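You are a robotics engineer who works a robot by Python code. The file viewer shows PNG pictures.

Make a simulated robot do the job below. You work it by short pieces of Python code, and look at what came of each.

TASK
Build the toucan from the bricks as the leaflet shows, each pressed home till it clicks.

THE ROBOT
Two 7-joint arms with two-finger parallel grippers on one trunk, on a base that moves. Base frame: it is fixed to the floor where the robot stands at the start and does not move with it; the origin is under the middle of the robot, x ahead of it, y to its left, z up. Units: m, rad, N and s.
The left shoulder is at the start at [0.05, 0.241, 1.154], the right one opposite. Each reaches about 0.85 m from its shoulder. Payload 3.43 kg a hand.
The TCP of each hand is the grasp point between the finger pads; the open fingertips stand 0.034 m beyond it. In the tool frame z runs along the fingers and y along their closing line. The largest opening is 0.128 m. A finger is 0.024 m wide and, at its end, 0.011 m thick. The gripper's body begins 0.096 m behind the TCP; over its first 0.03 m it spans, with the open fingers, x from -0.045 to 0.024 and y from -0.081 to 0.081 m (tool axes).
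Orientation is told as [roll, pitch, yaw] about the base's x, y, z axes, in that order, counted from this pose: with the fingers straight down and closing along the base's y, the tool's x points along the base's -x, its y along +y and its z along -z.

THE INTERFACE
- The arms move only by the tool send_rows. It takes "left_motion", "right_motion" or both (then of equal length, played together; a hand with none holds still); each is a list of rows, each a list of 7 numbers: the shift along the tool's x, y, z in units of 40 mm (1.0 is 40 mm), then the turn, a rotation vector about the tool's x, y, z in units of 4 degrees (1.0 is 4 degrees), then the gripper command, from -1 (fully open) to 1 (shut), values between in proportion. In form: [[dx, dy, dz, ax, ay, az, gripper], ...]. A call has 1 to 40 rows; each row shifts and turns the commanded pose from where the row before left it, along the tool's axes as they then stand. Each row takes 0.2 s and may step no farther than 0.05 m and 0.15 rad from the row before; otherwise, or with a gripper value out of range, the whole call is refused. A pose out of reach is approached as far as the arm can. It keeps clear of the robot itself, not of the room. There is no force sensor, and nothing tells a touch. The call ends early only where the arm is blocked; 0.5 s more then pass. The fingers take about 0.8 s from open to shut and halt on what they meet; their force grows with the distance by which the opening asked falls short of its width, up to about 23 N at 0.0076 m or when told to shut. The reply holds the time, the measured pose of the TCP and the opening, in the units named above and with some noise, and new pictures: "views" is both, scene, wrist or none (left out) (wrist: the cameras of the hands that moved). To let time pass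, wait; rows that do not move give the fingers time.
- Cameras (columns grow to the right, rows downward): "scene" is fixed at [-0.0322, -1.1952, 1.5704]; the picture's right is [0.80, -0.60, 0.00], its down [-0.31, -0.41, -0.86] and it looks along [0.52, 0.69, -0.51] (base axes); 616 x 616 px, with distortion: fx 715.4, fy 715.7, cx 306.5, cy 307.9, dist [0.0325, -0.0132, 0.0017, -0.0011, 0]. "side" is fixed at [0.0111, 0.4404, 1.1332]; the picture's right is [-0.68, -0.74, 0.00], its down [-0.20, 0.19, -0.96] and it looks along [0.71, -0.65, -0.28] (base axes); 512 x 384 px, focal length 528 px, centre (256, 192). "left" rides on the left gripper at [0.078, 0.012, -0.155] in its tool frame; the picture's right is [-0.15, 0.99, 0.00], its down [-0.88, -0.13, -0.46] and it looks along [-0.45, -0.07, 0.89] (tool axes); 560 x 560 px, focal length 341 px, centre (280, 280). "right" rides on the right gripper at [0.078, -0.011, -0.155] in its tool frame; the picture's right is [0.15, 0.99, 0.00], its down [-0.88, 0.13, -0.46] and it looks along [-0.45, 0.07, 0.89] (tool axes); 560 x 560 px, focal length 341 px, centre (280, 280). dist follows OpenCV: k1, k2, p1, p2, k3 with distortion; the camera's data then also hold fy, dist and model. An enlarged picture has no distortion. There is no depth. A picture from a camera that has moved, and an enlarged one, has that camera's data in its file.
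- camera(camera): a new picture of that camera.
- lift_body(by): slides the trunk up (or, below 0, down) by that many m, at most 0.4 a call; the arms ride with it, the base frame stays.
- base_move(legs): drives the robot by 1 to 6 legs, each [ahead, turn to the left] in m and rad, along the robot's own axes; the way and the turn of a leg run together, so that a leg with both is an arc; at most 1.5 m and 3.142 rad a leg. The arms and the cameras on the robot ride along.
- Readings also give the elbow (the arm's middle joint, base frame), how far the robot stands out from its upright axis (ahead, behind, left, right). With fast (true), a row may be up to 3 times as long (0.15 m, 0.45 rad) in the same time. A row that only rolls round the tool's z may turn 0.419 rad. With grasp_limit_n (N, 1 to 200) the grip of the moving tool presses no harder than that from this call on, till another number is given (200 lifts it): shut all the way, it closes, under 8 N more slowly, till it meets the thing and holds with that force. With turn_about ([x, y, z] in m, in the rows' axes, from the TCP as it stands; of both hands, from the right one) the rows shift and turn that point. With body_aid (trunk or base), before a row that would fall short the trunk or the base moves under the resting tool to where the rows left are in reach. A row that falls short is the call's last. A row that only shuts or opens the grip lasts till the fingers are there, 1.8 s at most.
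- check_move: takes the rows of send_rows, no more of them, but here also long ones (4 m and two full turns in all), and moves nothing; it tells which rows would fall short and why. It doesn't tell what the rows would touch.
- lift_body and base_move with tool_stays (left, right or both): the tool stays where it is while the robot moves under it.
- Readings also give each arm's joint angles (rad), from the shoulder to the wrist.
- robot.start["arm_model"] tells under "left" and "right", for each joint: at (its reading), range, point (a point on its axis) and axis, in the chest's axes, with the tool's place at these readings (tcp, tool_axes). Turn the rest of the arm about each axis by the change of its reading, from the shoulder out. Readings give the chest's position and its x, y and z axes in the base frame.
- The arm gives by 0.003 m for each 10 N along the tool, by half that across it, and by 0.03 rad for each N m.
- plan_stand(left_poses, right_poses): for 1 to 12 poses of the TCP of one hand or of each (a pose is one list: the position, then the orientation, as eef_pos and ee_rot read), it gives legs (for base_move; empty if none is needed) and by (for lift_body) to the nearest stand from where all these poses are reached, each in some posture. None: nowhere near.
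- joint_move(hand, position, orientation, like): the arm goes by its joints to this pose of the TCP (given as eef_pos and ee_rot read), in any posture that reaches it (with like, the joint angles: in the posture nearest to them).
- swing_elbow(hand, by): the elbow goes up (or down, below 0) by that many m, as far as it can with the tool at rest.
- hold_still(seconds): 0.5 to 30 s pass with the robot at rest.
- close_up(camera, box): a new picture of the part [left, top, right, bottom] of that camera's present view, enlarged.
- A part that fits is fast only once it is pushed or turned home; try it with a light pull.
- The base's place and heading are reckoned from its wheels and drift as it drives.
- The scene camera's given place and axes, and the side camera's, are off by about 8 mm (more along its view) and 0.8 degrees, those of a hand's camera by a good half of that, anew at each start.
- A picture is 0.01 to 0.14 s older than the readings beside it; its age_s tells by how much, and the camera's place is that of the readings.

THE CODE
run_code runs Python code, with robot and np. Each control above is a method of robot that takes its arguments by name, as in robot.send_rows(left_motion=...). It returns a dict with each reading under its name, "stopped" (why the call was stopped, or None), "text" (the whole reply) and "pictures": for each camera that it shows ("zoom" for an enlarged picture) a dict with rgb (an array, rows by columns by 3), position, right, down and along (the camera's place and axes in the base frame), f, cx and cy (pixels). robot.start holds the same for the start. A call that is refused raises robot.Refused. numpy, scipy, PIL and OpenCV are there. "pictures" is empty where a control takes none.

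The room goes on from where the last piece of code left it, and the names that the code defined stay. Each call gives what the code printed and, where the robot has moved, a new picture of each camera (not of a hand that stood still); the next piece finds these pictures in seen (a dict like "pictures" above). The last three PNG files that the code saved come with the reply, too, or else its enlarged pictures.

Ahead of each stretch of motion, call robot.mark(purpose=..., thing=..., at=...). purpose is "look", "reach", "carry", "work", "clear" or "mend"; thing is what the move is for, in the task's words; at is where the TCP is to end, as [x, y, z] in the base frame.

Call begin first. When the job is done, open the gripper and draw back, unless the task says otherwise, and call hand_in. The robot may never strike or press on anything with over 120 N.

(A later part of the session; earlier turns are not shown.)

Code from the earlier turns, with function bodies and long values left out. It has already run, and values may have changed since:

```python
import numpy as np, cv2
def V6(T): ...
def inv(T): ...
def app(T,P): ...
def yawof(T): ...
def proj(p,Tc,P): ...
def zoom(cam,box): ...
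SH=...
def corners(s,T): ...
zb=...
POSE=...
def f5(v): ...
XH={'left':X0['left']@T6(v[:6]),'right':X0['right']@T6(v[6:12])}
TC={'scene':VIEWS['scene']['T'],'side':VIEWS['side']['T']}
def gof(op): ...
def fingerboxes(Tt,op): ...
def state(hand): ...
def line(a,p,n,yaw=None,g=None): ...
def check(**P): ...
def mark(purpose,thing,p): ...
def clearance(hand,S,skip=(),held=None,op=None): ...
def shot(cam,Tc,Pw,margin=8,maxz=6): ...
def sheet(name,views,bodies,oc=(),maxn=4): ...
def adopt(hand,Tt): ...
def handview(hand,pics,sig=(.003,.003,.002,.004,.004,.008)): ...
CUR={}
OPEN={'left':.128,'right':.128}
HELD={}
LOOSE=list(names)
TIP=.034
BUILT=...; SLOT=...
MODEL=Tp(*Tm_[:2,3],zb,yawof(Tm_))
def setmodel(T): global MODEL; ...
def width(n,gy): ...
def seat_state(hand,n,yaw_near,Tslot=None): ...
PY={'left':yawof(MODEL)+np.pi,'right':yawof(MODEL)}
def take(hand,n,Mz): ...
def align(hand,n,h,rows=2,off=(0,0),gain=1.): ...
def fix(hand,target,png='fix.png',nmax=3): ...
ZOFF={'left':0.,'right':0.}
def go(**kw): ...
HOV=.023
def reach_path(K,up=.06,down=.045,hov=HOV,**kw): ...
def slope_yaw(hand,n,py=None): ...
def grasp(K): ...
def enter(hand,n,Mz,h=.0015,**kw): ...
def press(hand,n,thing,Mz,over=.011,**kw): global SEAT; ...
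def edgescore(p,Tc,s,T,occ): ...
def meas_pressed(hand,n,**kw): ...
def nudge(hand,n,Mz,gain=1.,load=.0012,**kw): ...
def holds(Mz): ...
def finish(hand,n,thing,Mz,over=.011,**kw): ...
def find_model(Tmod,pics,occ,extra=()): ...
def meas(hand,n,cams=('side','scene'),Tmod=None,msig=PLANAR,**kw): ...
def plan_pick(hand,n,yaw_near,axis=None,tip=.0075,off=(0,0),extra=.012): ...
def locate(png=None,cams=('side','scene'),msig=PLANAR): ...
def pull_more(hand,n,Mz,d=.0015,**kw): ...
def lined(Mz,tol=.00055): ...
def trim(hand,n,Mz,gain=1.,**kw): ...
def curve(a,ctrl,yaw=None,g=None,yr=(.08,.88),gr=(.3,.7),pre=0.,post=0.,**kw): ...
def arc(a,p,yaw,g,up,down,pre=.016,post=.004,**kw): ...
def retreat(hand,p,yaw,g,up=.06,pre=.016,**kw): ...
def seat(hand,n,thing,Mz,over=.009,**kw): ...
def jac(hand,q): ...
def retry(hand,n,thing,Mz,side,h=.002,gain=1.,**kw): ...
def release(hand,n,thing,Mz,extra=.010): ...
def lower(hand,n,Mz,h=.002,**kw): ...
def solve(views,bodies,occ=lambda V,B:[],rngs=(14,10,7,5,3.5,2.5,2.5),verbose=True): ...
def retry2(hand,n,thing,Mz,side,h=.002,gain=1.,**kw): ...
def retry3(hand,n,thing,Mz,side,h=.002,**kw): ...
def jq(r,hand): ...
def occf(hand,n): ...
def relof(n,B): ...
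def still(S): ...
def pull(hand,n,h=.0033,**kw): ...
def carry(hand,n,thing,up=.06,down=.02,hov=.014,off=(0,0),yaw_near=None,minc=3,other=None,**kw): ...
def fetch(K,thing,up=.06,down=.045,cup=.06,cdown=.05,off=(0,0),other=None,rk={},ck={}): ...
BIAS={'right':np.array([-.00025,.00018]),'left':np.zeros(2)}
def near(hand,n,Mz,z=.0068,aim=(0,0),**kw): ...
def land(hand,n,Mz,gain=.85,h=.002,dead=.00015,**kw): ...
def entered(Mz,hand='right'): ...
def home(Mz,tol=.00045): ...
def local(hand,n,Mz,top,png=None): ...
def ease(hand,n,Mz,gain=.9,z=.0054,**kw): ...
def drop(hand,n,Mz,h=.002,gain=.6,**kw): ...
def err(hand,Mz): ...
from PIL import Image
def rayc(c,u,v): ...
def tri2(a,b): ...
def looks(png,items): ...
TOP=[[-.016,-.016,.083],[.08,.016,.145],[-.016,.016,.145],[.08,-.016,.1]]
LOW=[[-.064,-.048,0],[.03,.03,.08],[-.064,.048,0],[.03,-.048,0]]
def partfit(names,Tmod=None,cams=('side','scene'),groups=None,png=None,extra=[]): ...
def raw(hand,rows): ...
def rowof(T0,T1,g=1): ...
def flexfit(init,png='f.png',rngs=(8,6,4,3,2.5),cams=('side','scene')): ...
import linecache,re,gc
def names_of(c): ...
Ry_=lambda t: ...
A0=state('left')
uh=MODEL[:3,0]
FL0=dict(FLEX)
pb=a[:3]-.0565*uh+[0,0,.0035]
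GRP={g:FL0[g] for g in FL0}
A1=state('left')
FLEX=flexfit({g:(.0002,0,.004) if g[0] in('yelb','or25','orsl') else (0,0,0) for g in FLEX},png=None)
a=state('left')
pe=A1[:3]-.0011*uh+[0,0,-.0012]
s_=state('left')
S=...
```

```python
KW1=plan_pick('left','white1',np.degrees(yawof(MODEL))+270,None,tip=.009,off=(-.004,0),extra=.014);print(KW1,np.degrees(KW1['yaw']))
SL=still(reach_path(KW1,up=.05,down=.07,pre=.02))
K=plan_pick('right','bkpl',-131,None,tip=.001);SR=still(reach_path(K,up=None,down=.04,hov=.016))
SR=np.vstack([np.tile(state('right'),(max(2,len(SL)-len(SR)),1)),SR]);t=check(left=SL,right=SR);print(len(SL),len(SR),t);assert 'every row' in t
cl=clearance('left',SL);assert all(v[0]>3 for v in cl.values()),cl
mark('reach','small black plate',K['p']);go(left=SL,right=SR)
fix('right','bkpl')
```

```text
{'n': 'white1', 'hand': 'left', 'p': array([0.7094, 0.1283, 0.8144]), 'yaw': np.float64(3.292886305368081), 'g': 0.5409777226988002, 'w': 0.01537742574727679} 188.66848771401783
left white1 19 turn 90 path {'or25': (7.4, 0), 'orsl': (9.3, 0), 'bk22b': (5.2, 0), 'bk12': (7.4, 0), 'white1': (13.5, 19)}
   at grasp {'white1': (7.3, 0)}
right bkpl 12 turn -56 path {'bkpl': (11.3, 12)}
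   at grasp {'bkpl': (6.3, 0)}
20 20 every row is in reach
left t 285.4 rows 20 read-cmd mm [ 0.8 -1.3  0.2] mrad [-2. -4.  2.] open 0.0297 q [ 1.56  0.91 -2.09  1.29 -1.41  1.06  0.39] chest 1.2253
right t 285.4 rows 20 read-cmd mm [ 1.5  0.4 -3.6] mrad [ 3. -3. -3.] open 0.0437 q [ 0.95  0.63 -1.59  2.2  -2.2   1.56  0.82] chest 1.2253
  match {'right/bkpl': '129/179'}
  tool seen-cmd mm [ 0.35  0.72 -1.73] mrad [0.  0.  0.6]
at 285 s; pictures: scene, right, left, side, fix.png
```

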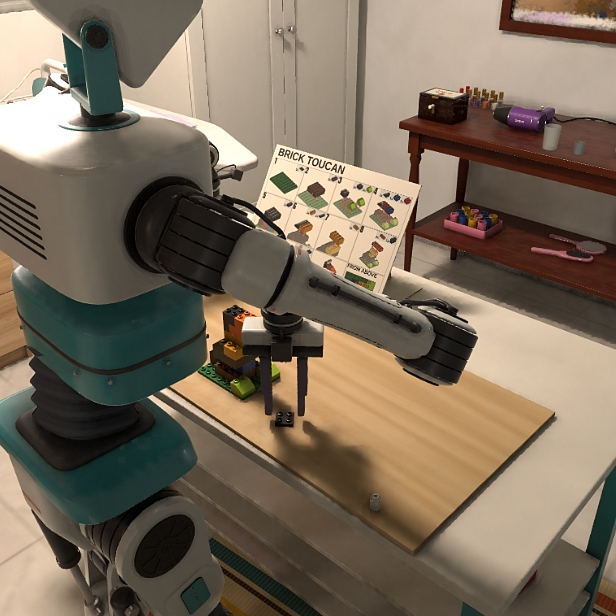

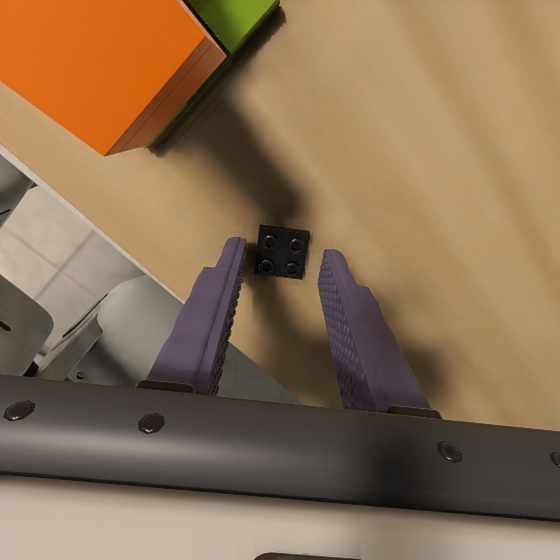

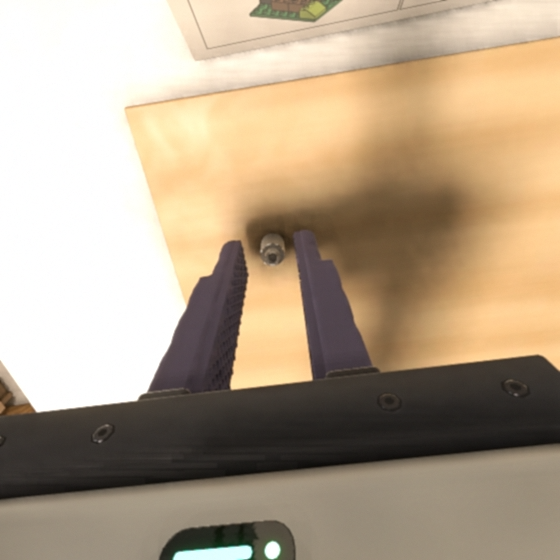

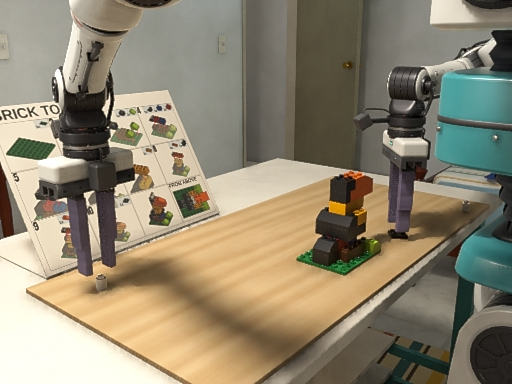

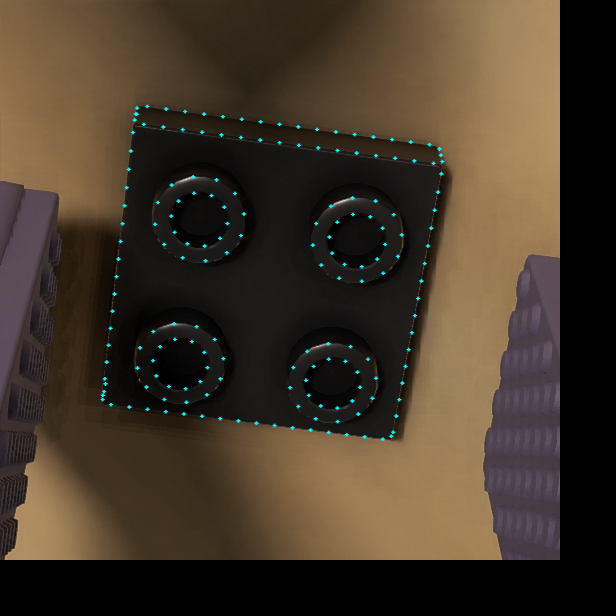

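```python
def fix2(hand,target,parts,png='fix.png'):
    Tc=CUR[hand]@XH[hand]
    zf=robot.camera(camera=hand)['pictures'][hand]
    pics=[(shot(hand,Tc,corners(SH[target],POSE[target]),12),[target])]
    zz=zoom(hand,[0,0,300,300]);pics.append((zz,['model']))
    V={hand:handview(hand,pics,sig=(.003,.003,.003,.004,.004,.008))};V[hand]['T']=Tc.copy();V[hand]['prior']=Tc.copy()
    B={target:dict(T=POSE[target],parts=[(SH[target],np.eye(4))],sig=np.array([.0005,.0005,1e-6,1e-6,1e-6,.005])),'model':dict(T=MODEL,parts=[(SH[k],SLOT[k]) for k in parts])}
    oc=lambda V,B:fingerboxes(V[hand]['T']@inv(XH[hand]),OPEN[hand])
    solve(V,B,oc,(16,12,8,5,3.5,2.5));sheet(png,V,B,oc(V,B));Tt=V[hand]['T']@inv(XH[hand]);print('seen-cmd',(V6(inv(CUR[hand])@Tt)*1e3).round(2),'tip above board',(Tt[2,3]-TIP-zb)*1e3);return Tt
Tt=fix2('right','bkpl',BUILT);print((CUR['right'][2,3]-TIP-zb)*1e3)
def tipshot(hand,png,T=None):
    T=CUR[hand] if T is None else T;o=OPEN[hand]/2
    P=np.array([[x,sg*y,.034] for x in(-.012,.012) for sg in(-1,1) for y in(o,o+.011)]);Pw=app(T,P);out=[]
    for c in('side','scene'):
        z=shot(c,TC[c],np.vstack([Pw,Pw*[1,1,0]+[0,0,zb]]),5);im=np.array(Image.fromarray(z['rgb']).resize((z['rgb'].shape[1]*3//2,z['rgb'].shape[0]*3//2),Image.LANCZOS));im=(255*(im/255.)**.7).astype(np.uint8)
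        for u,v in (proj(z,TC[c],Pw)+.5)*1.5-.5: cv2.circle(im,(int(round(u)),int(round(v))),2,(0,255,255),-1)
        out.append(im)
    H=max(i.shape[0] for i in out);Image.fromarray(np.hstack([np.pad(i,((0,H-i.shape[0]),(0,0),(0,0))) for i in out])).save(png)
import cv2
tipshot('right','t.png',Tt)
```

```text
match {'right/bkpl': '137/194', 'right/model': '202/245'}
seen-cmd [ 0.49 -0.23 -0.67 -4.99  1.32  0.83] tip above board 19.397459464369106
18.731008106711357
at 285 s; pictures: fix.png, t.png
```

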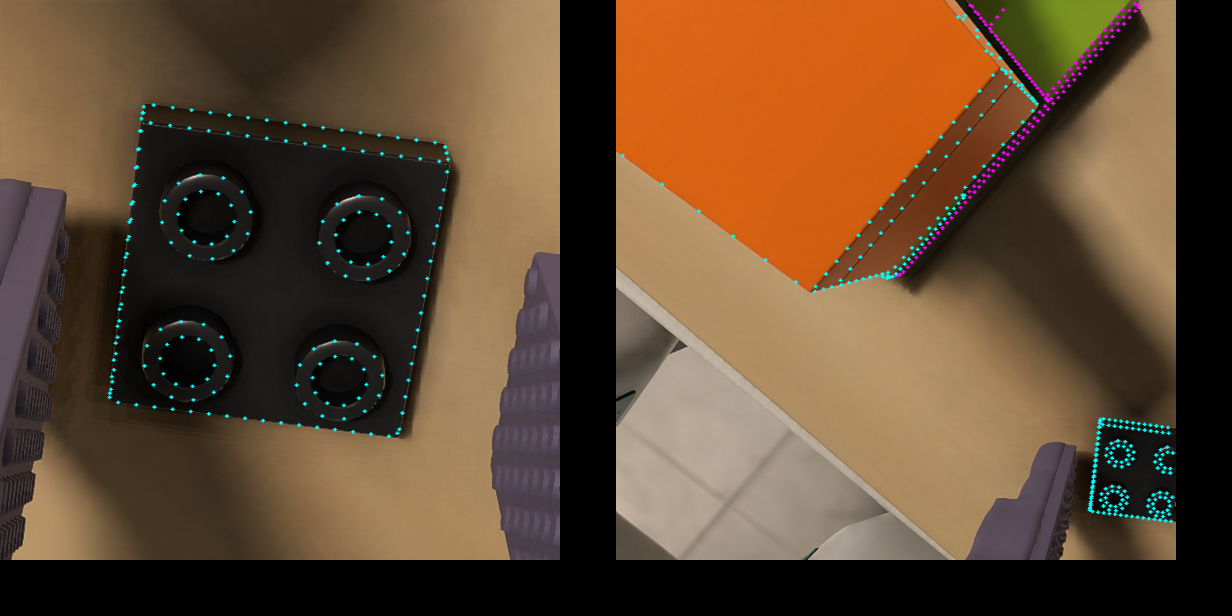

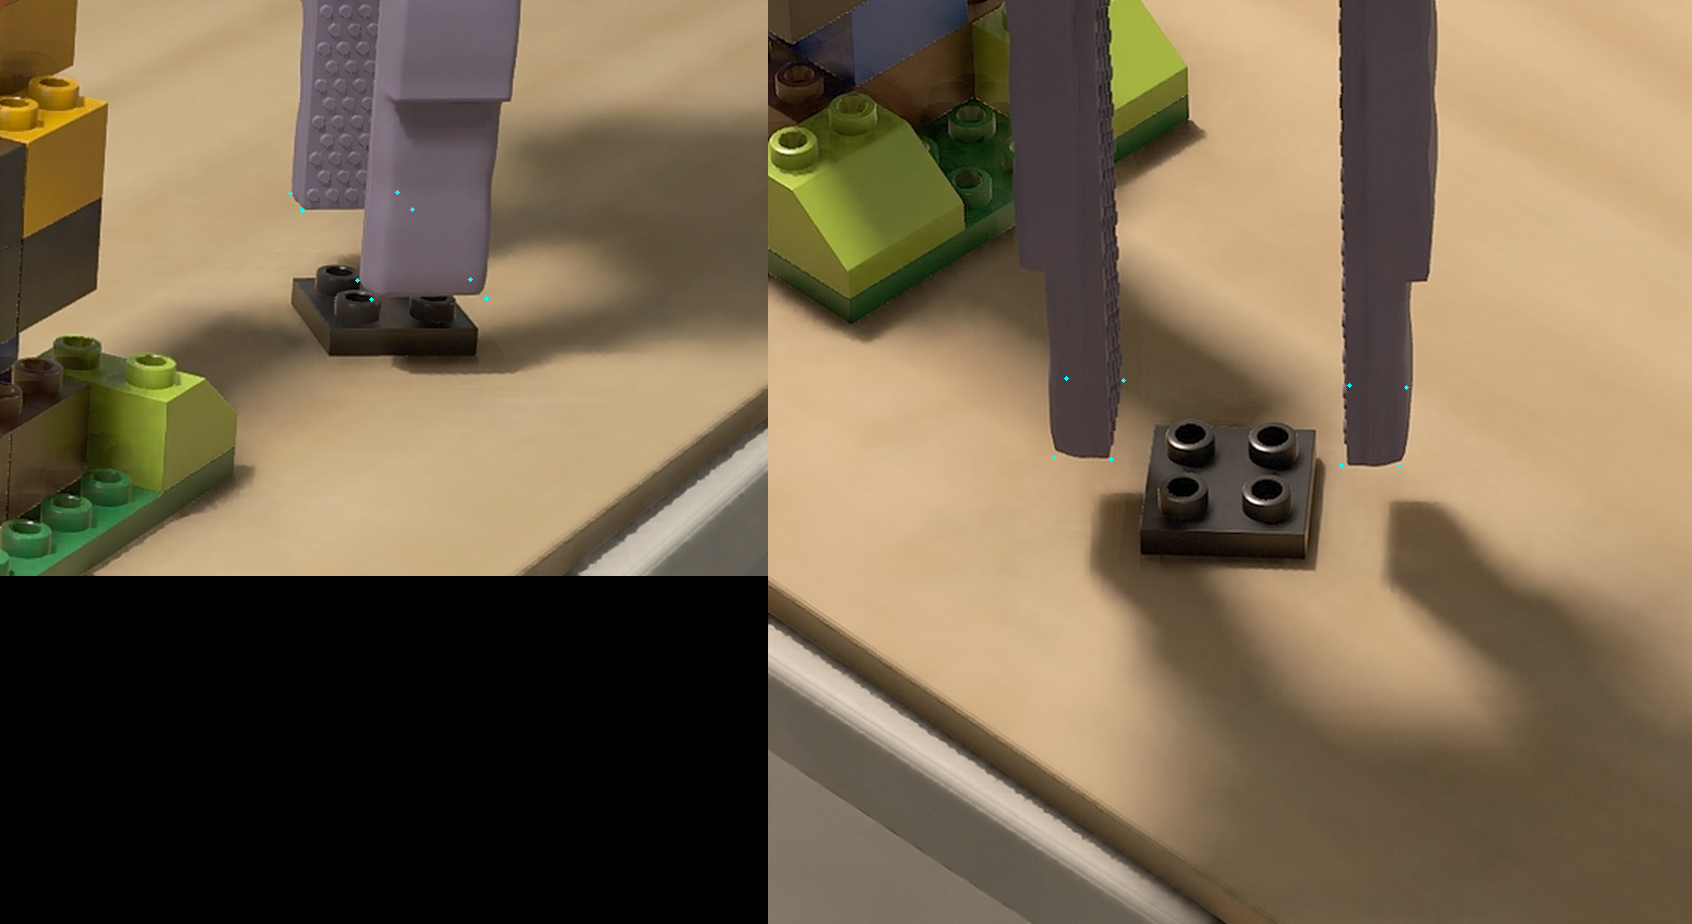

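```python
adopt('right',Tt);a=state('right');pg=K['p']+[0,0,.0022]
S=still(curve(a,[[*pg[:2],a[2]-.003],[*pg[:2],a[2]-.008],pg],yaw=K['yaw'],g=K['g'],yr=(0,.5),vmax=.010));print(len(S),clearance('right',S))
go(right=S);Tt=fix2('right','bkpl',BUILT);tipshot('right','t.png',Tt)
```

```text
tool seen-cmd mm [ 0.49 -0.23 -0.67] mrad [-5.   1.3  0.8]
3 {'bkpl': (6.3, 1)}
right t 286.3 rows 3 read-cmd mm [0.9 1.  1.7] mrad [ 3. -3. -3.] open 0.0437 q [ 0.92  0.63 -1.61  2.16 -2.24  1.52  0.81] chest 1.2253
  match {'right/bkpl': '113/179', 'right/model': '195/237'}
seen-cmd [ 0.02  1.02  0.86 -3.86  0.43 -0.53] tip above board 2.339128617502184
at 286 s; pictures: scene, right, side, fix.png, t.png
```

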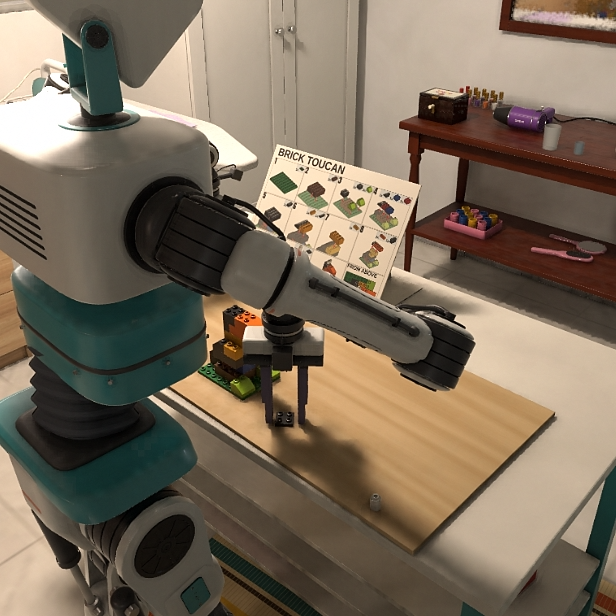

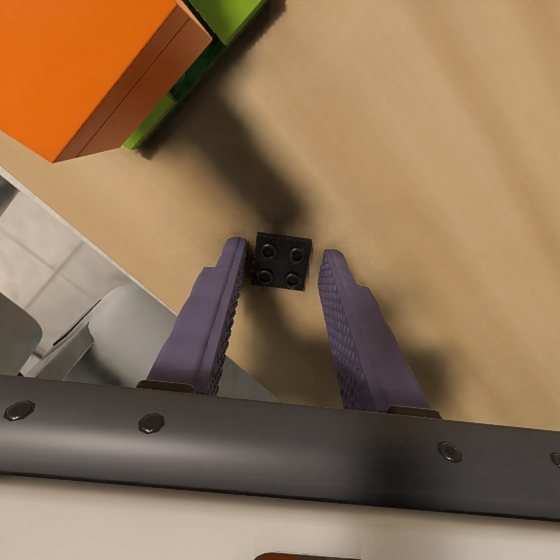

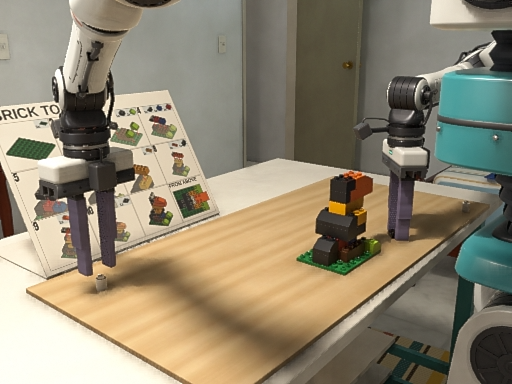

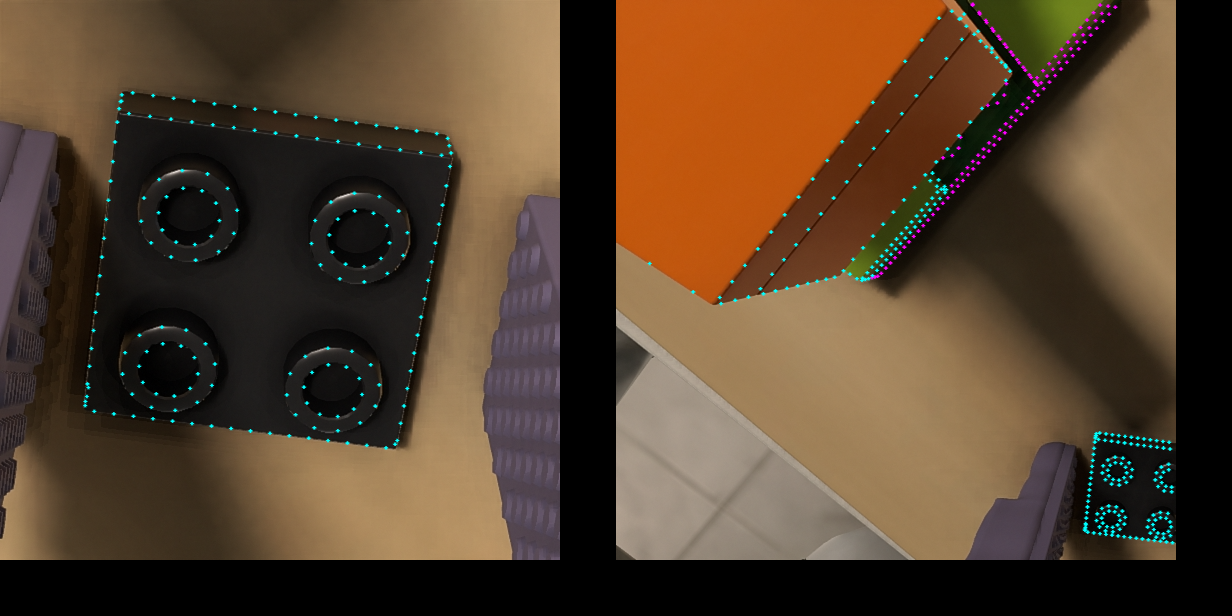

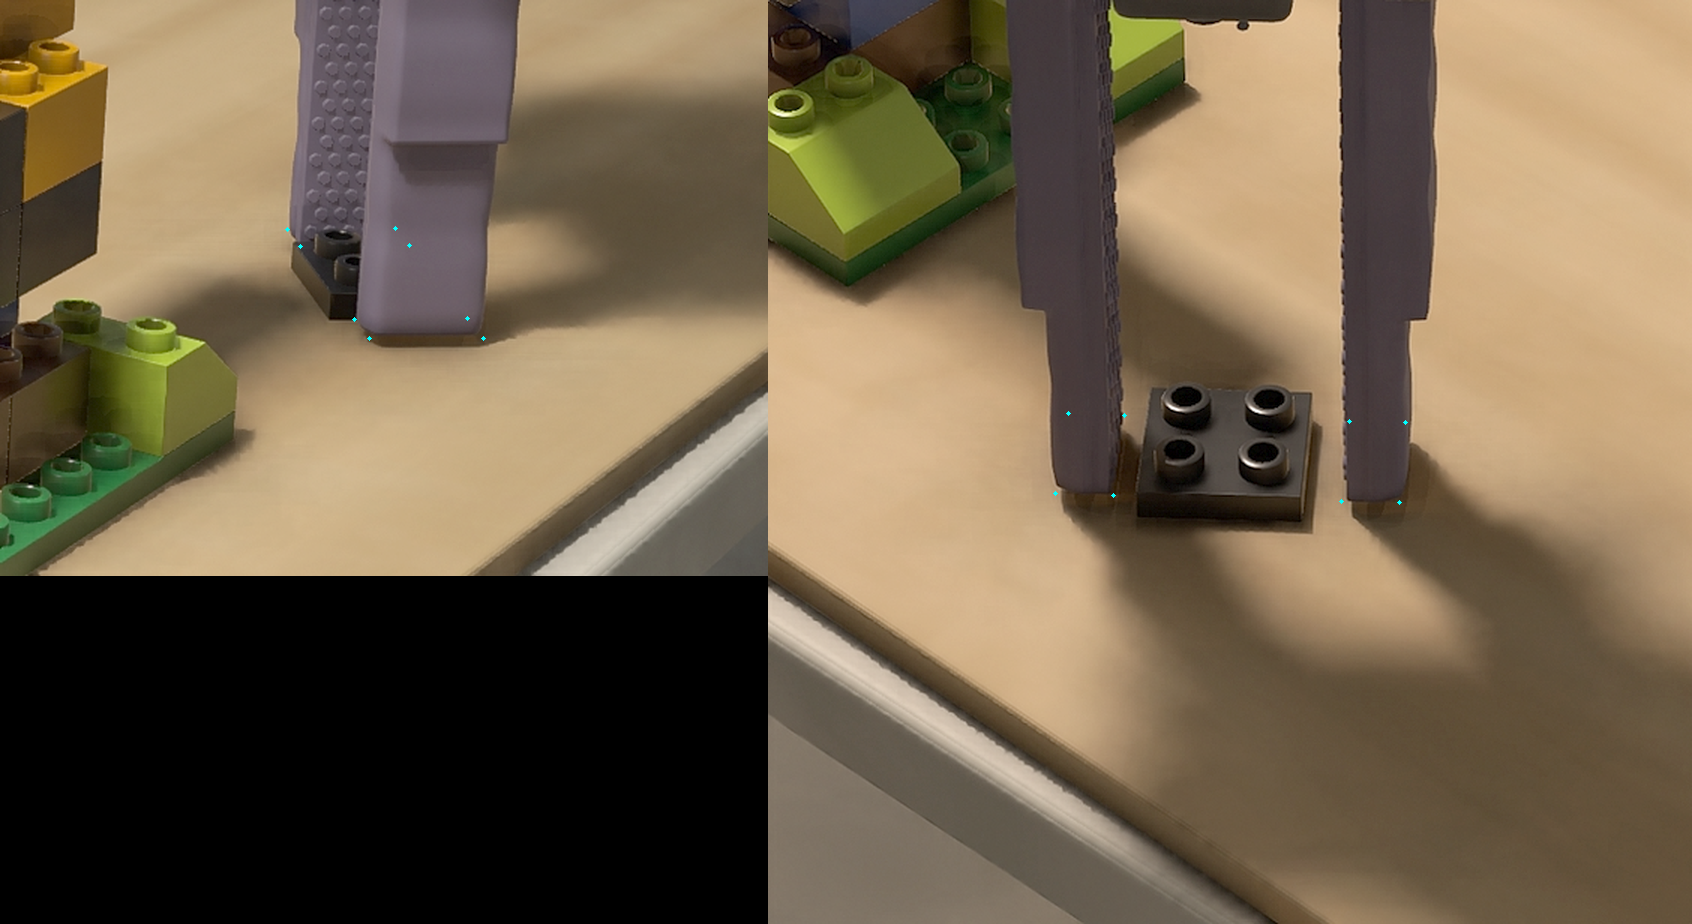

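```python
adopt('right',Tt);a=state('right');pg=np.r_[K['p'][:2],a[2]-.002]
go(quiet=True,right=np.array([np.r_[pg,K['yaw'],K['g']]]));s_=state('right');s_[4]=1;go(right=np.array([s_]))
HELD['bkpl']=inv(CUR['right'])@POSE['bkpl'];LOOSE.remove('bkpl');print(HELD['bkpl'][:3,3]*1e3,OPEN['right']);assert abs(OPEN['right']-K['w'])<.003
tipshot('right','t.png')
p,y=seat_state('right','bkpl',PY['right']);a=state('right')
for up in(.17,.2,.23):
    S=arc(a,p+[0,0,.027],y,1,up,.03,yr=(.15,.88),v1=.008,post=.002);print(up,len(S),clearance('right',S,held='bkpl',op=OPEN['right']),check(right=S),S[:,2].max())
```

```text
tool seen-cmd mm [0.02 1.02 0.86] mrad [-3.9  0.4 -0.5]
right t 287.9 rows 1 read-cmd mm [ 0.5  0.5 -1. ] mrad [ 3. -3. -3.] open 0.0307 q [ 0.92  0.62 -1.61  2.16 -2.24  1.52  0.81] chest 1.2253
[ 0.      0.     34.3391] 0.0307
0.17 12 {} every row is in reach 0.9891899912619712
0.2 12 {} every row is in reach 0.9930150910064057
0.23 12 {} every row is in reach 1.0008927005623633
at 288 s; pictures: scene, right, side, t.png
```

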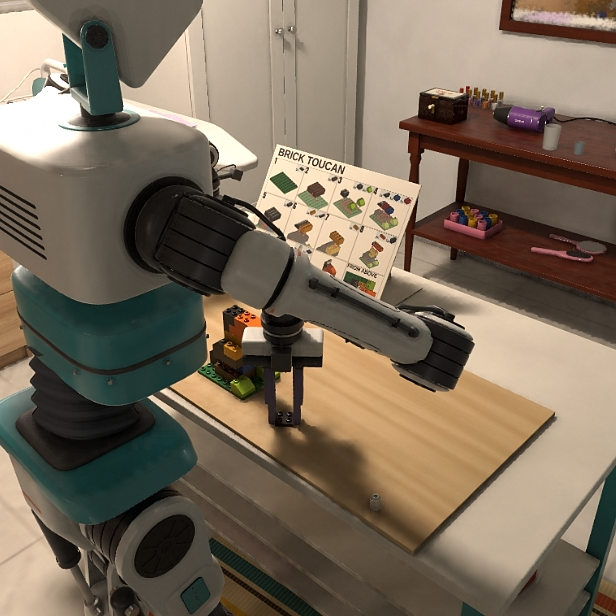

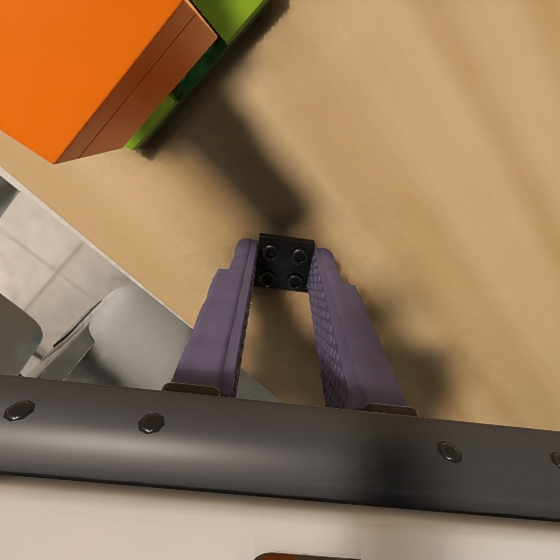

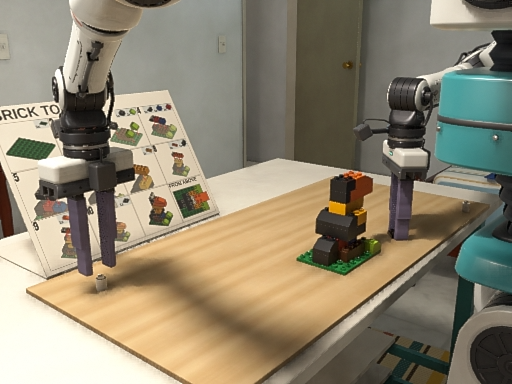

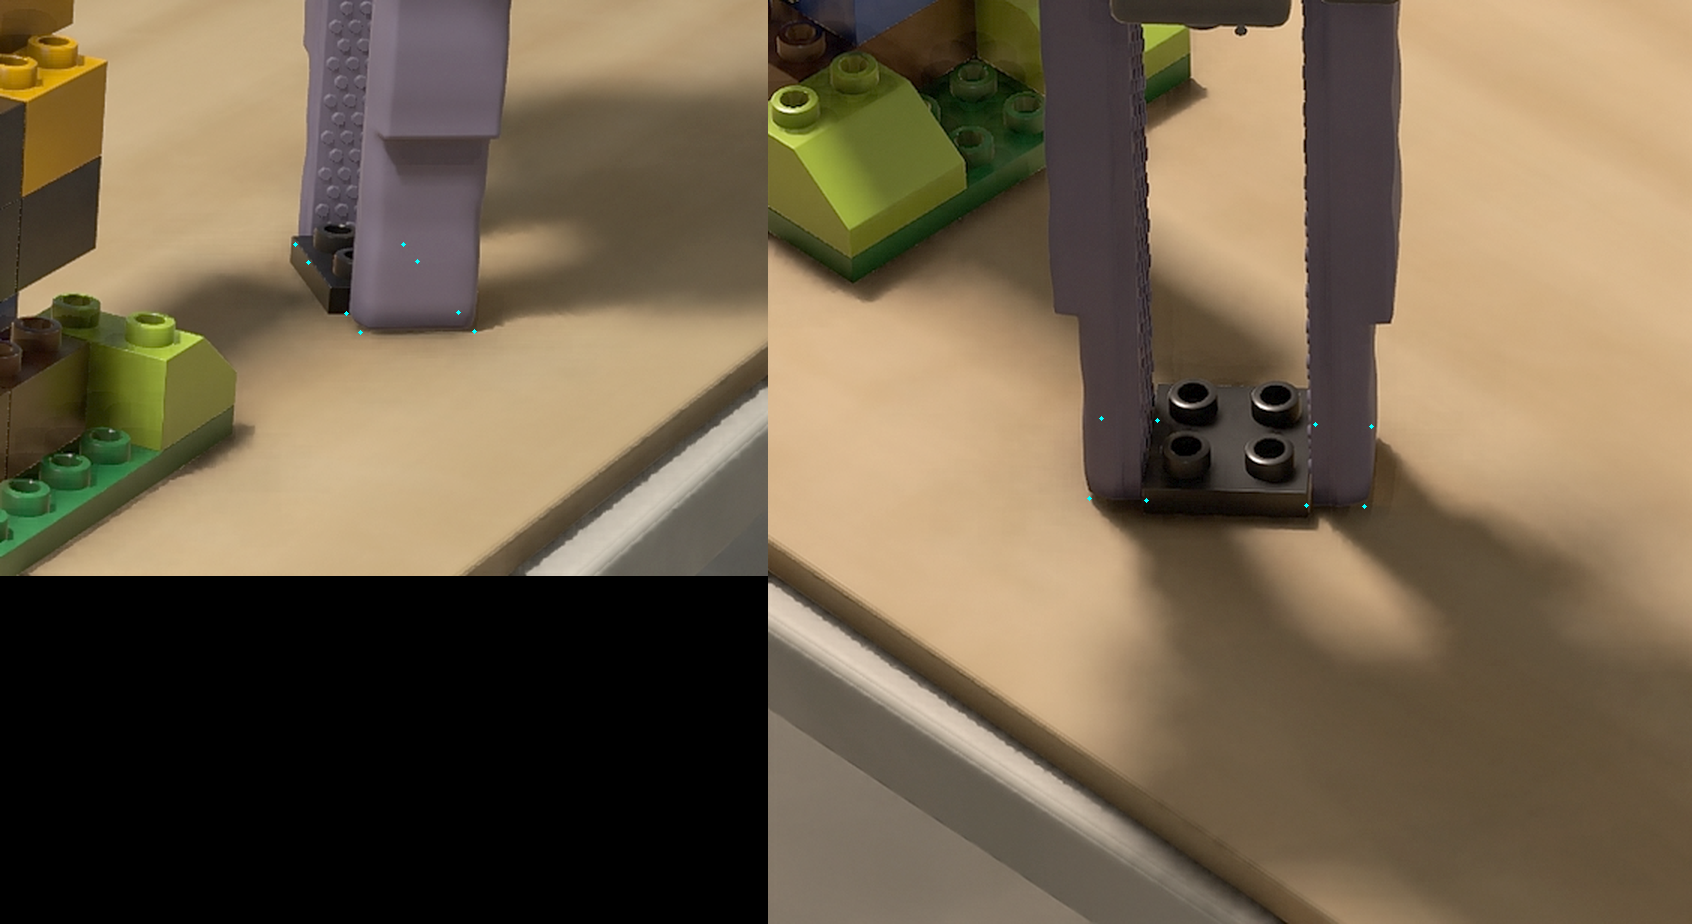

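```python
HELD['bkpl'][2,3]+=.0005
carry('right','bkpl','small black plate',up=.19,down=.025,off=(.002,0));Mz=meas('right','bkpl')
```

```text
15 every row is in reach {'orsl': (10.0, 14), 'bk22b': (9.8, 14)} turn 50
right t 291.2 rows 15 read-cmd mm [ 0.7 -0.7  1.9] mrad [-4.  2.  1.] open 0.0307 q [ 1.41  0.08 -1.53  1.91 -1.72  1.65  0.2 ] chest 1.2224
  match {'right/model': '1256/1590', 'right/held': '119/181', 'side/model': '1610/1946', 'side/held': '90/118', 'scene/model': '2452/2892', 'scene/held': '83/106'}
  model moved [ 0.07  0.02  0.   -0.    0.   -0.38] 
  PART ON SLOT (u,v,z mm; mrad) [ 2.33 -1.36 13.22  8.52  3.02  0.42] 
  slip in hand [ 0.4  0.4 -0.6 -0.4 -0.4 -1.6] origin [ 0.4   0.37 34.25] tool-cmd [-1.82 -1.19 -1.38]
at 291 s; pictures: scene, right, side, m.png
```

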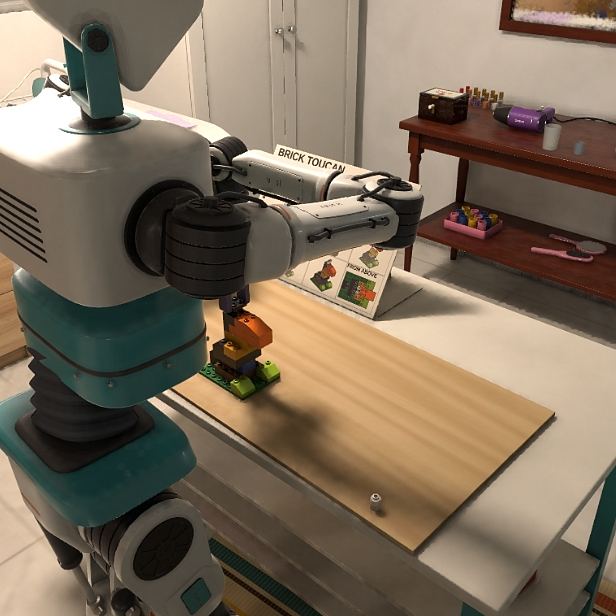

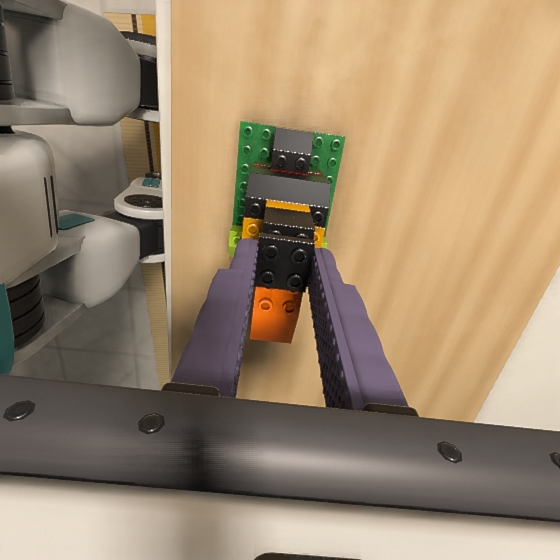

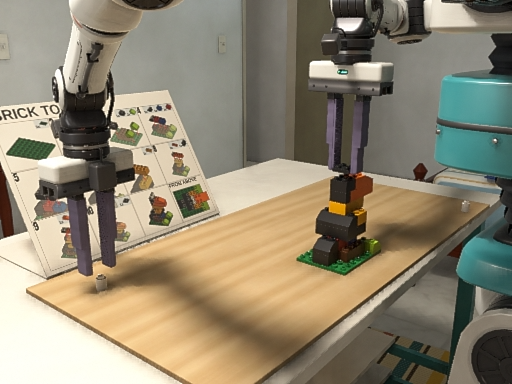

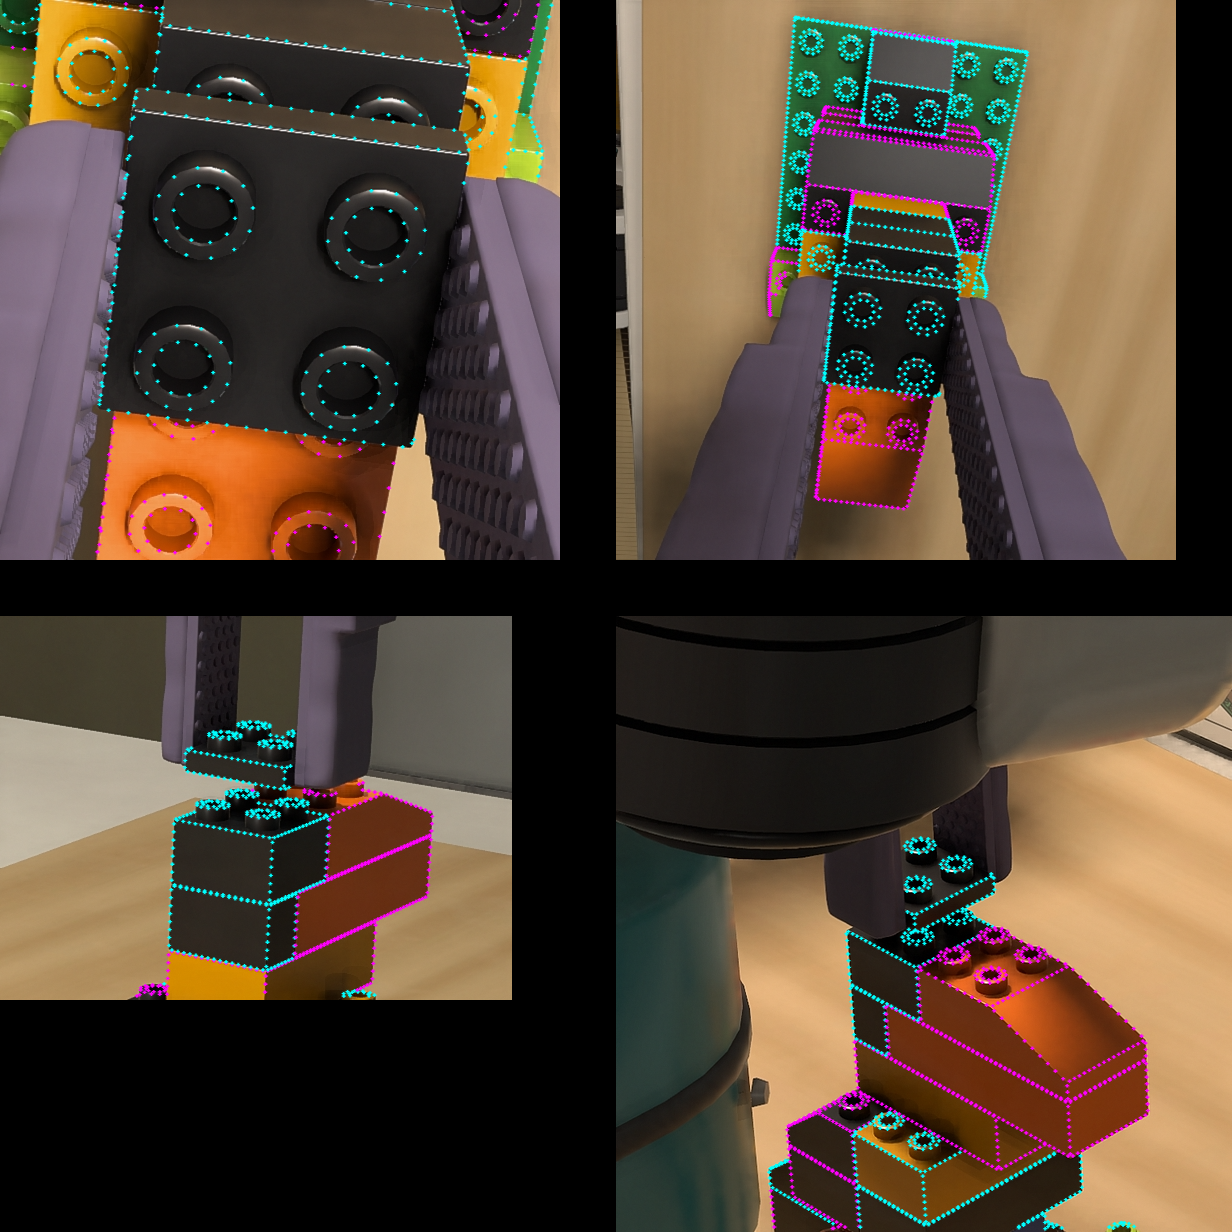

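```python
BIAS['right']=np.array([0,.00015])
Mz=near('right','bkpl',Mz,z=.0056);r=local('right','bkpl',Mz,['or25','bk12','bk22b','orsl']);print(err('right',Mz))
```

```text
tool seen-cmd mm [-0.91 -1.98  1.38] mrad [-8.1  3.4  1.5]
right t 291.9 rows 3 read-cmd mm [2.2 0.5 0.5] mrad [-2.  2. -1.] open 0.0307 q [ 1.4   0.07 -1.55  1.89 -1.73  1.64  0.2 ] chest 1.2223
   [ 1.398  0.068 -1.546  1.892 -1.733  1.635  0.199]
  match {'right/model': '1252/1533', 'right/held': '99/165', 'side/model': '1628/1942', 'side/held': '97/118', 'scene/model': '2530/2971', 'scene/held': '91/106'}
  model moved [-0.08  0.    0.   -0.    0.    0.03] 
  PART ON SLOT (u,v,z mm; mrad) [-0.73  0.56  6.1  15.13  5.5  -0.38] 
  slip in hand [-0.  -0.2 -0.1  1.  -0.8 -1.7] origin [ 0.46  0.4  34.14] tool-cmd [0.28 0.8  0.39]
  top vs model [ 0.23  0.07  0.09  0.86  3.16 -0.22]  part on top [-0.88  0.55  6.01 14.26  2.28 -0.2 ] {'right': '290/370', 'side': '259/333', 'scene': '643/767'}
0.0008377989233586426
at 292 s; pictures: scene, right, side, m.png
```

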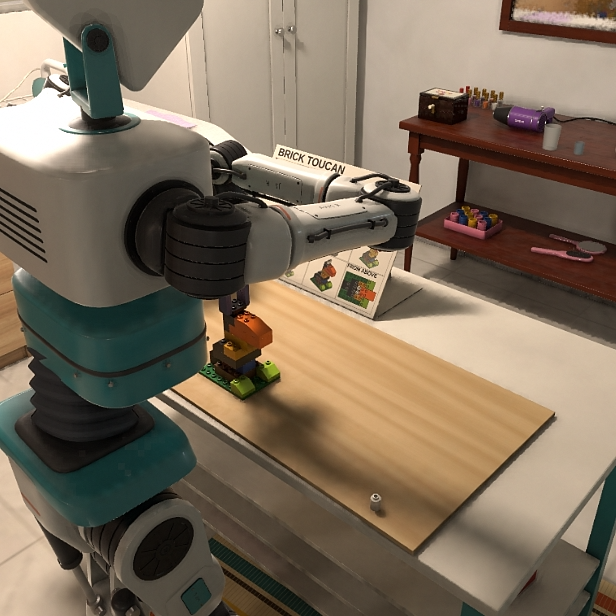

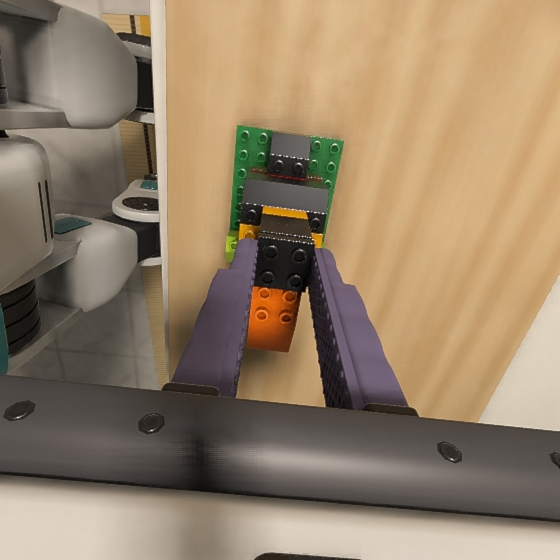

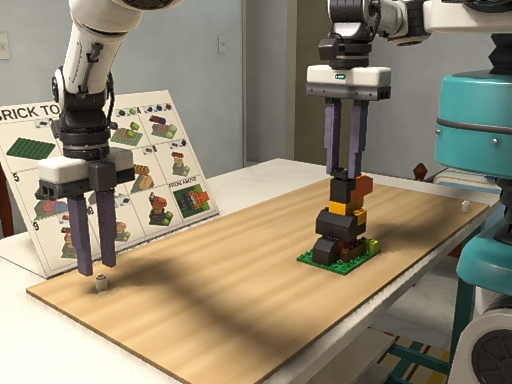

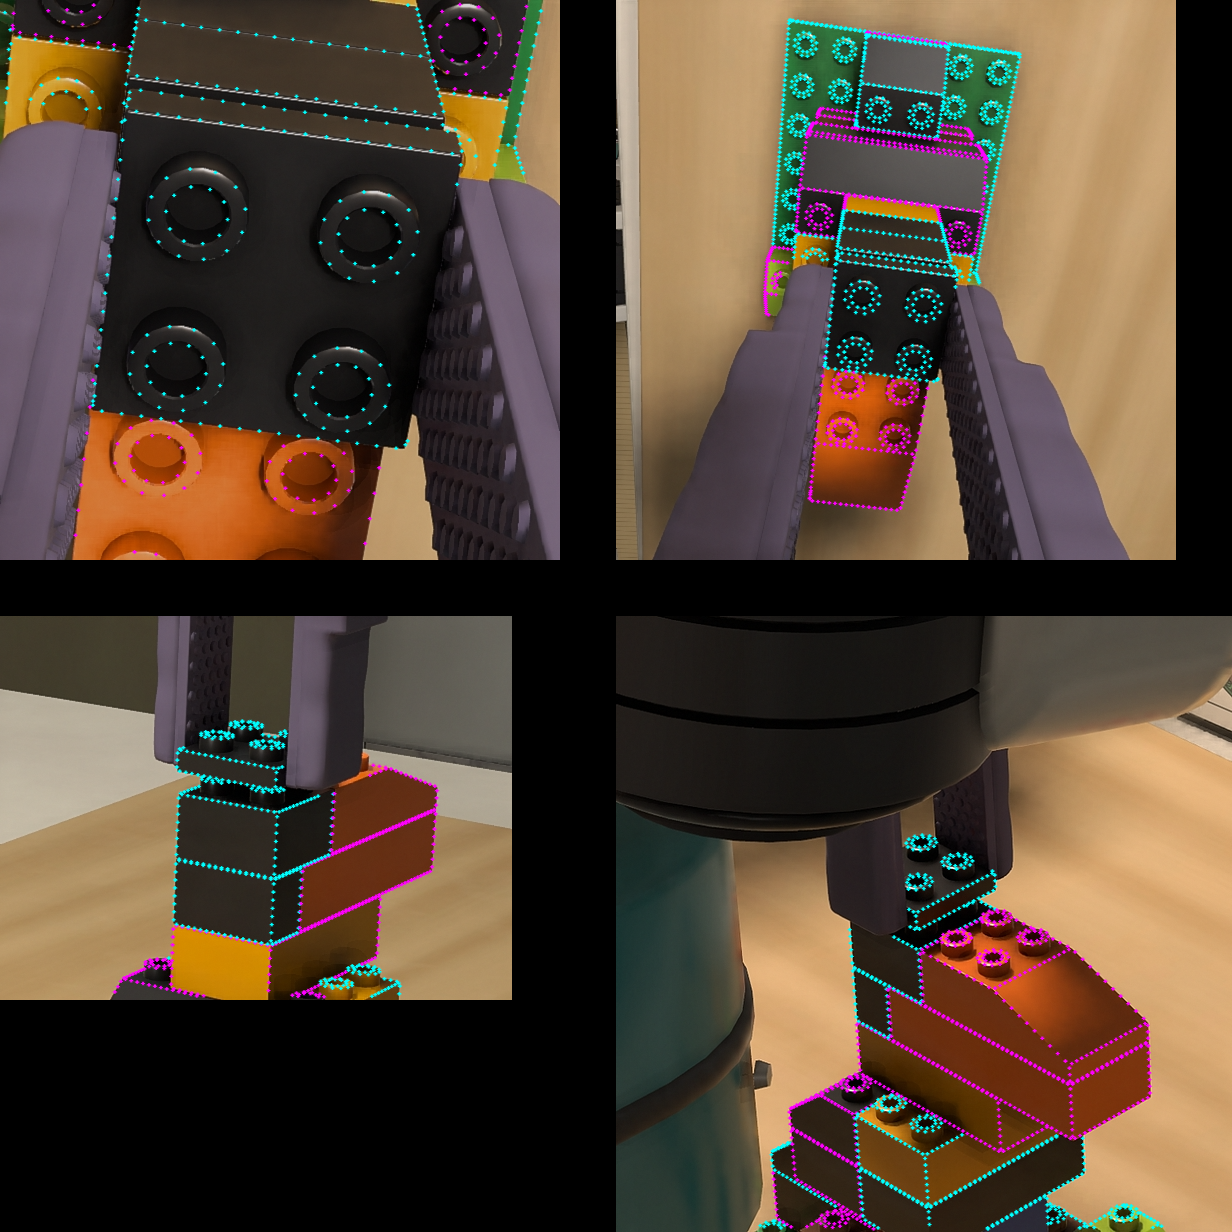

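```python
BIAS['right']=np.array([0.00005,.00012])
Mz=drop('right','bkpl',Mz,gain=.8);print(entered(Mz,'right'));r=local('right','bkpl',Mz,['or25','bk12','bk22b','orsl'])
```

```text
right t 292.6 rows 3 read-cmd mm [ 1.2  1.4 -1.8] mrad [-5.  5. -2.] open 0.0307 q [ 1.4   0.08 -1.55  1.9  -1.74  1.63  0.2 ] chest 1.2224
   [ 1.395  0.075 -1.55   1.895 -1.74   1.628  0.195]
  match {'right/model': '1240/1541', 'right/held': '100/165', 'side/model': '1659/1950', 'side/held': '89/118', 'scene/model': '2554/3009', 'scene/held': '84/106'}
  model moved [ 0.33  0.45  0.   -0.    0.   -2.6 ] 
  PART ON SLOT (u,v,z mm; mrad) [ 0.06  0.23  3.25 16.95  6.63  2.62] 
  slip in hand [-0.1 -0.2  0.1  0.7 -1.5 -1.5] origin [ 0.38  0.43 34.3 ] tool-cmd [0.74 0.38 1.8 ]
True
  top vs model [ 0.22  0.07  0.03  0.91  2.65 -0.37]  part on top [ 0.01  0.18  3.27 15.64  4.4   3.08] {'right': '294/364', 'side': '255/312', 'scene': '633/760'}
at 293 s; pictures: scene, side, m.png
```

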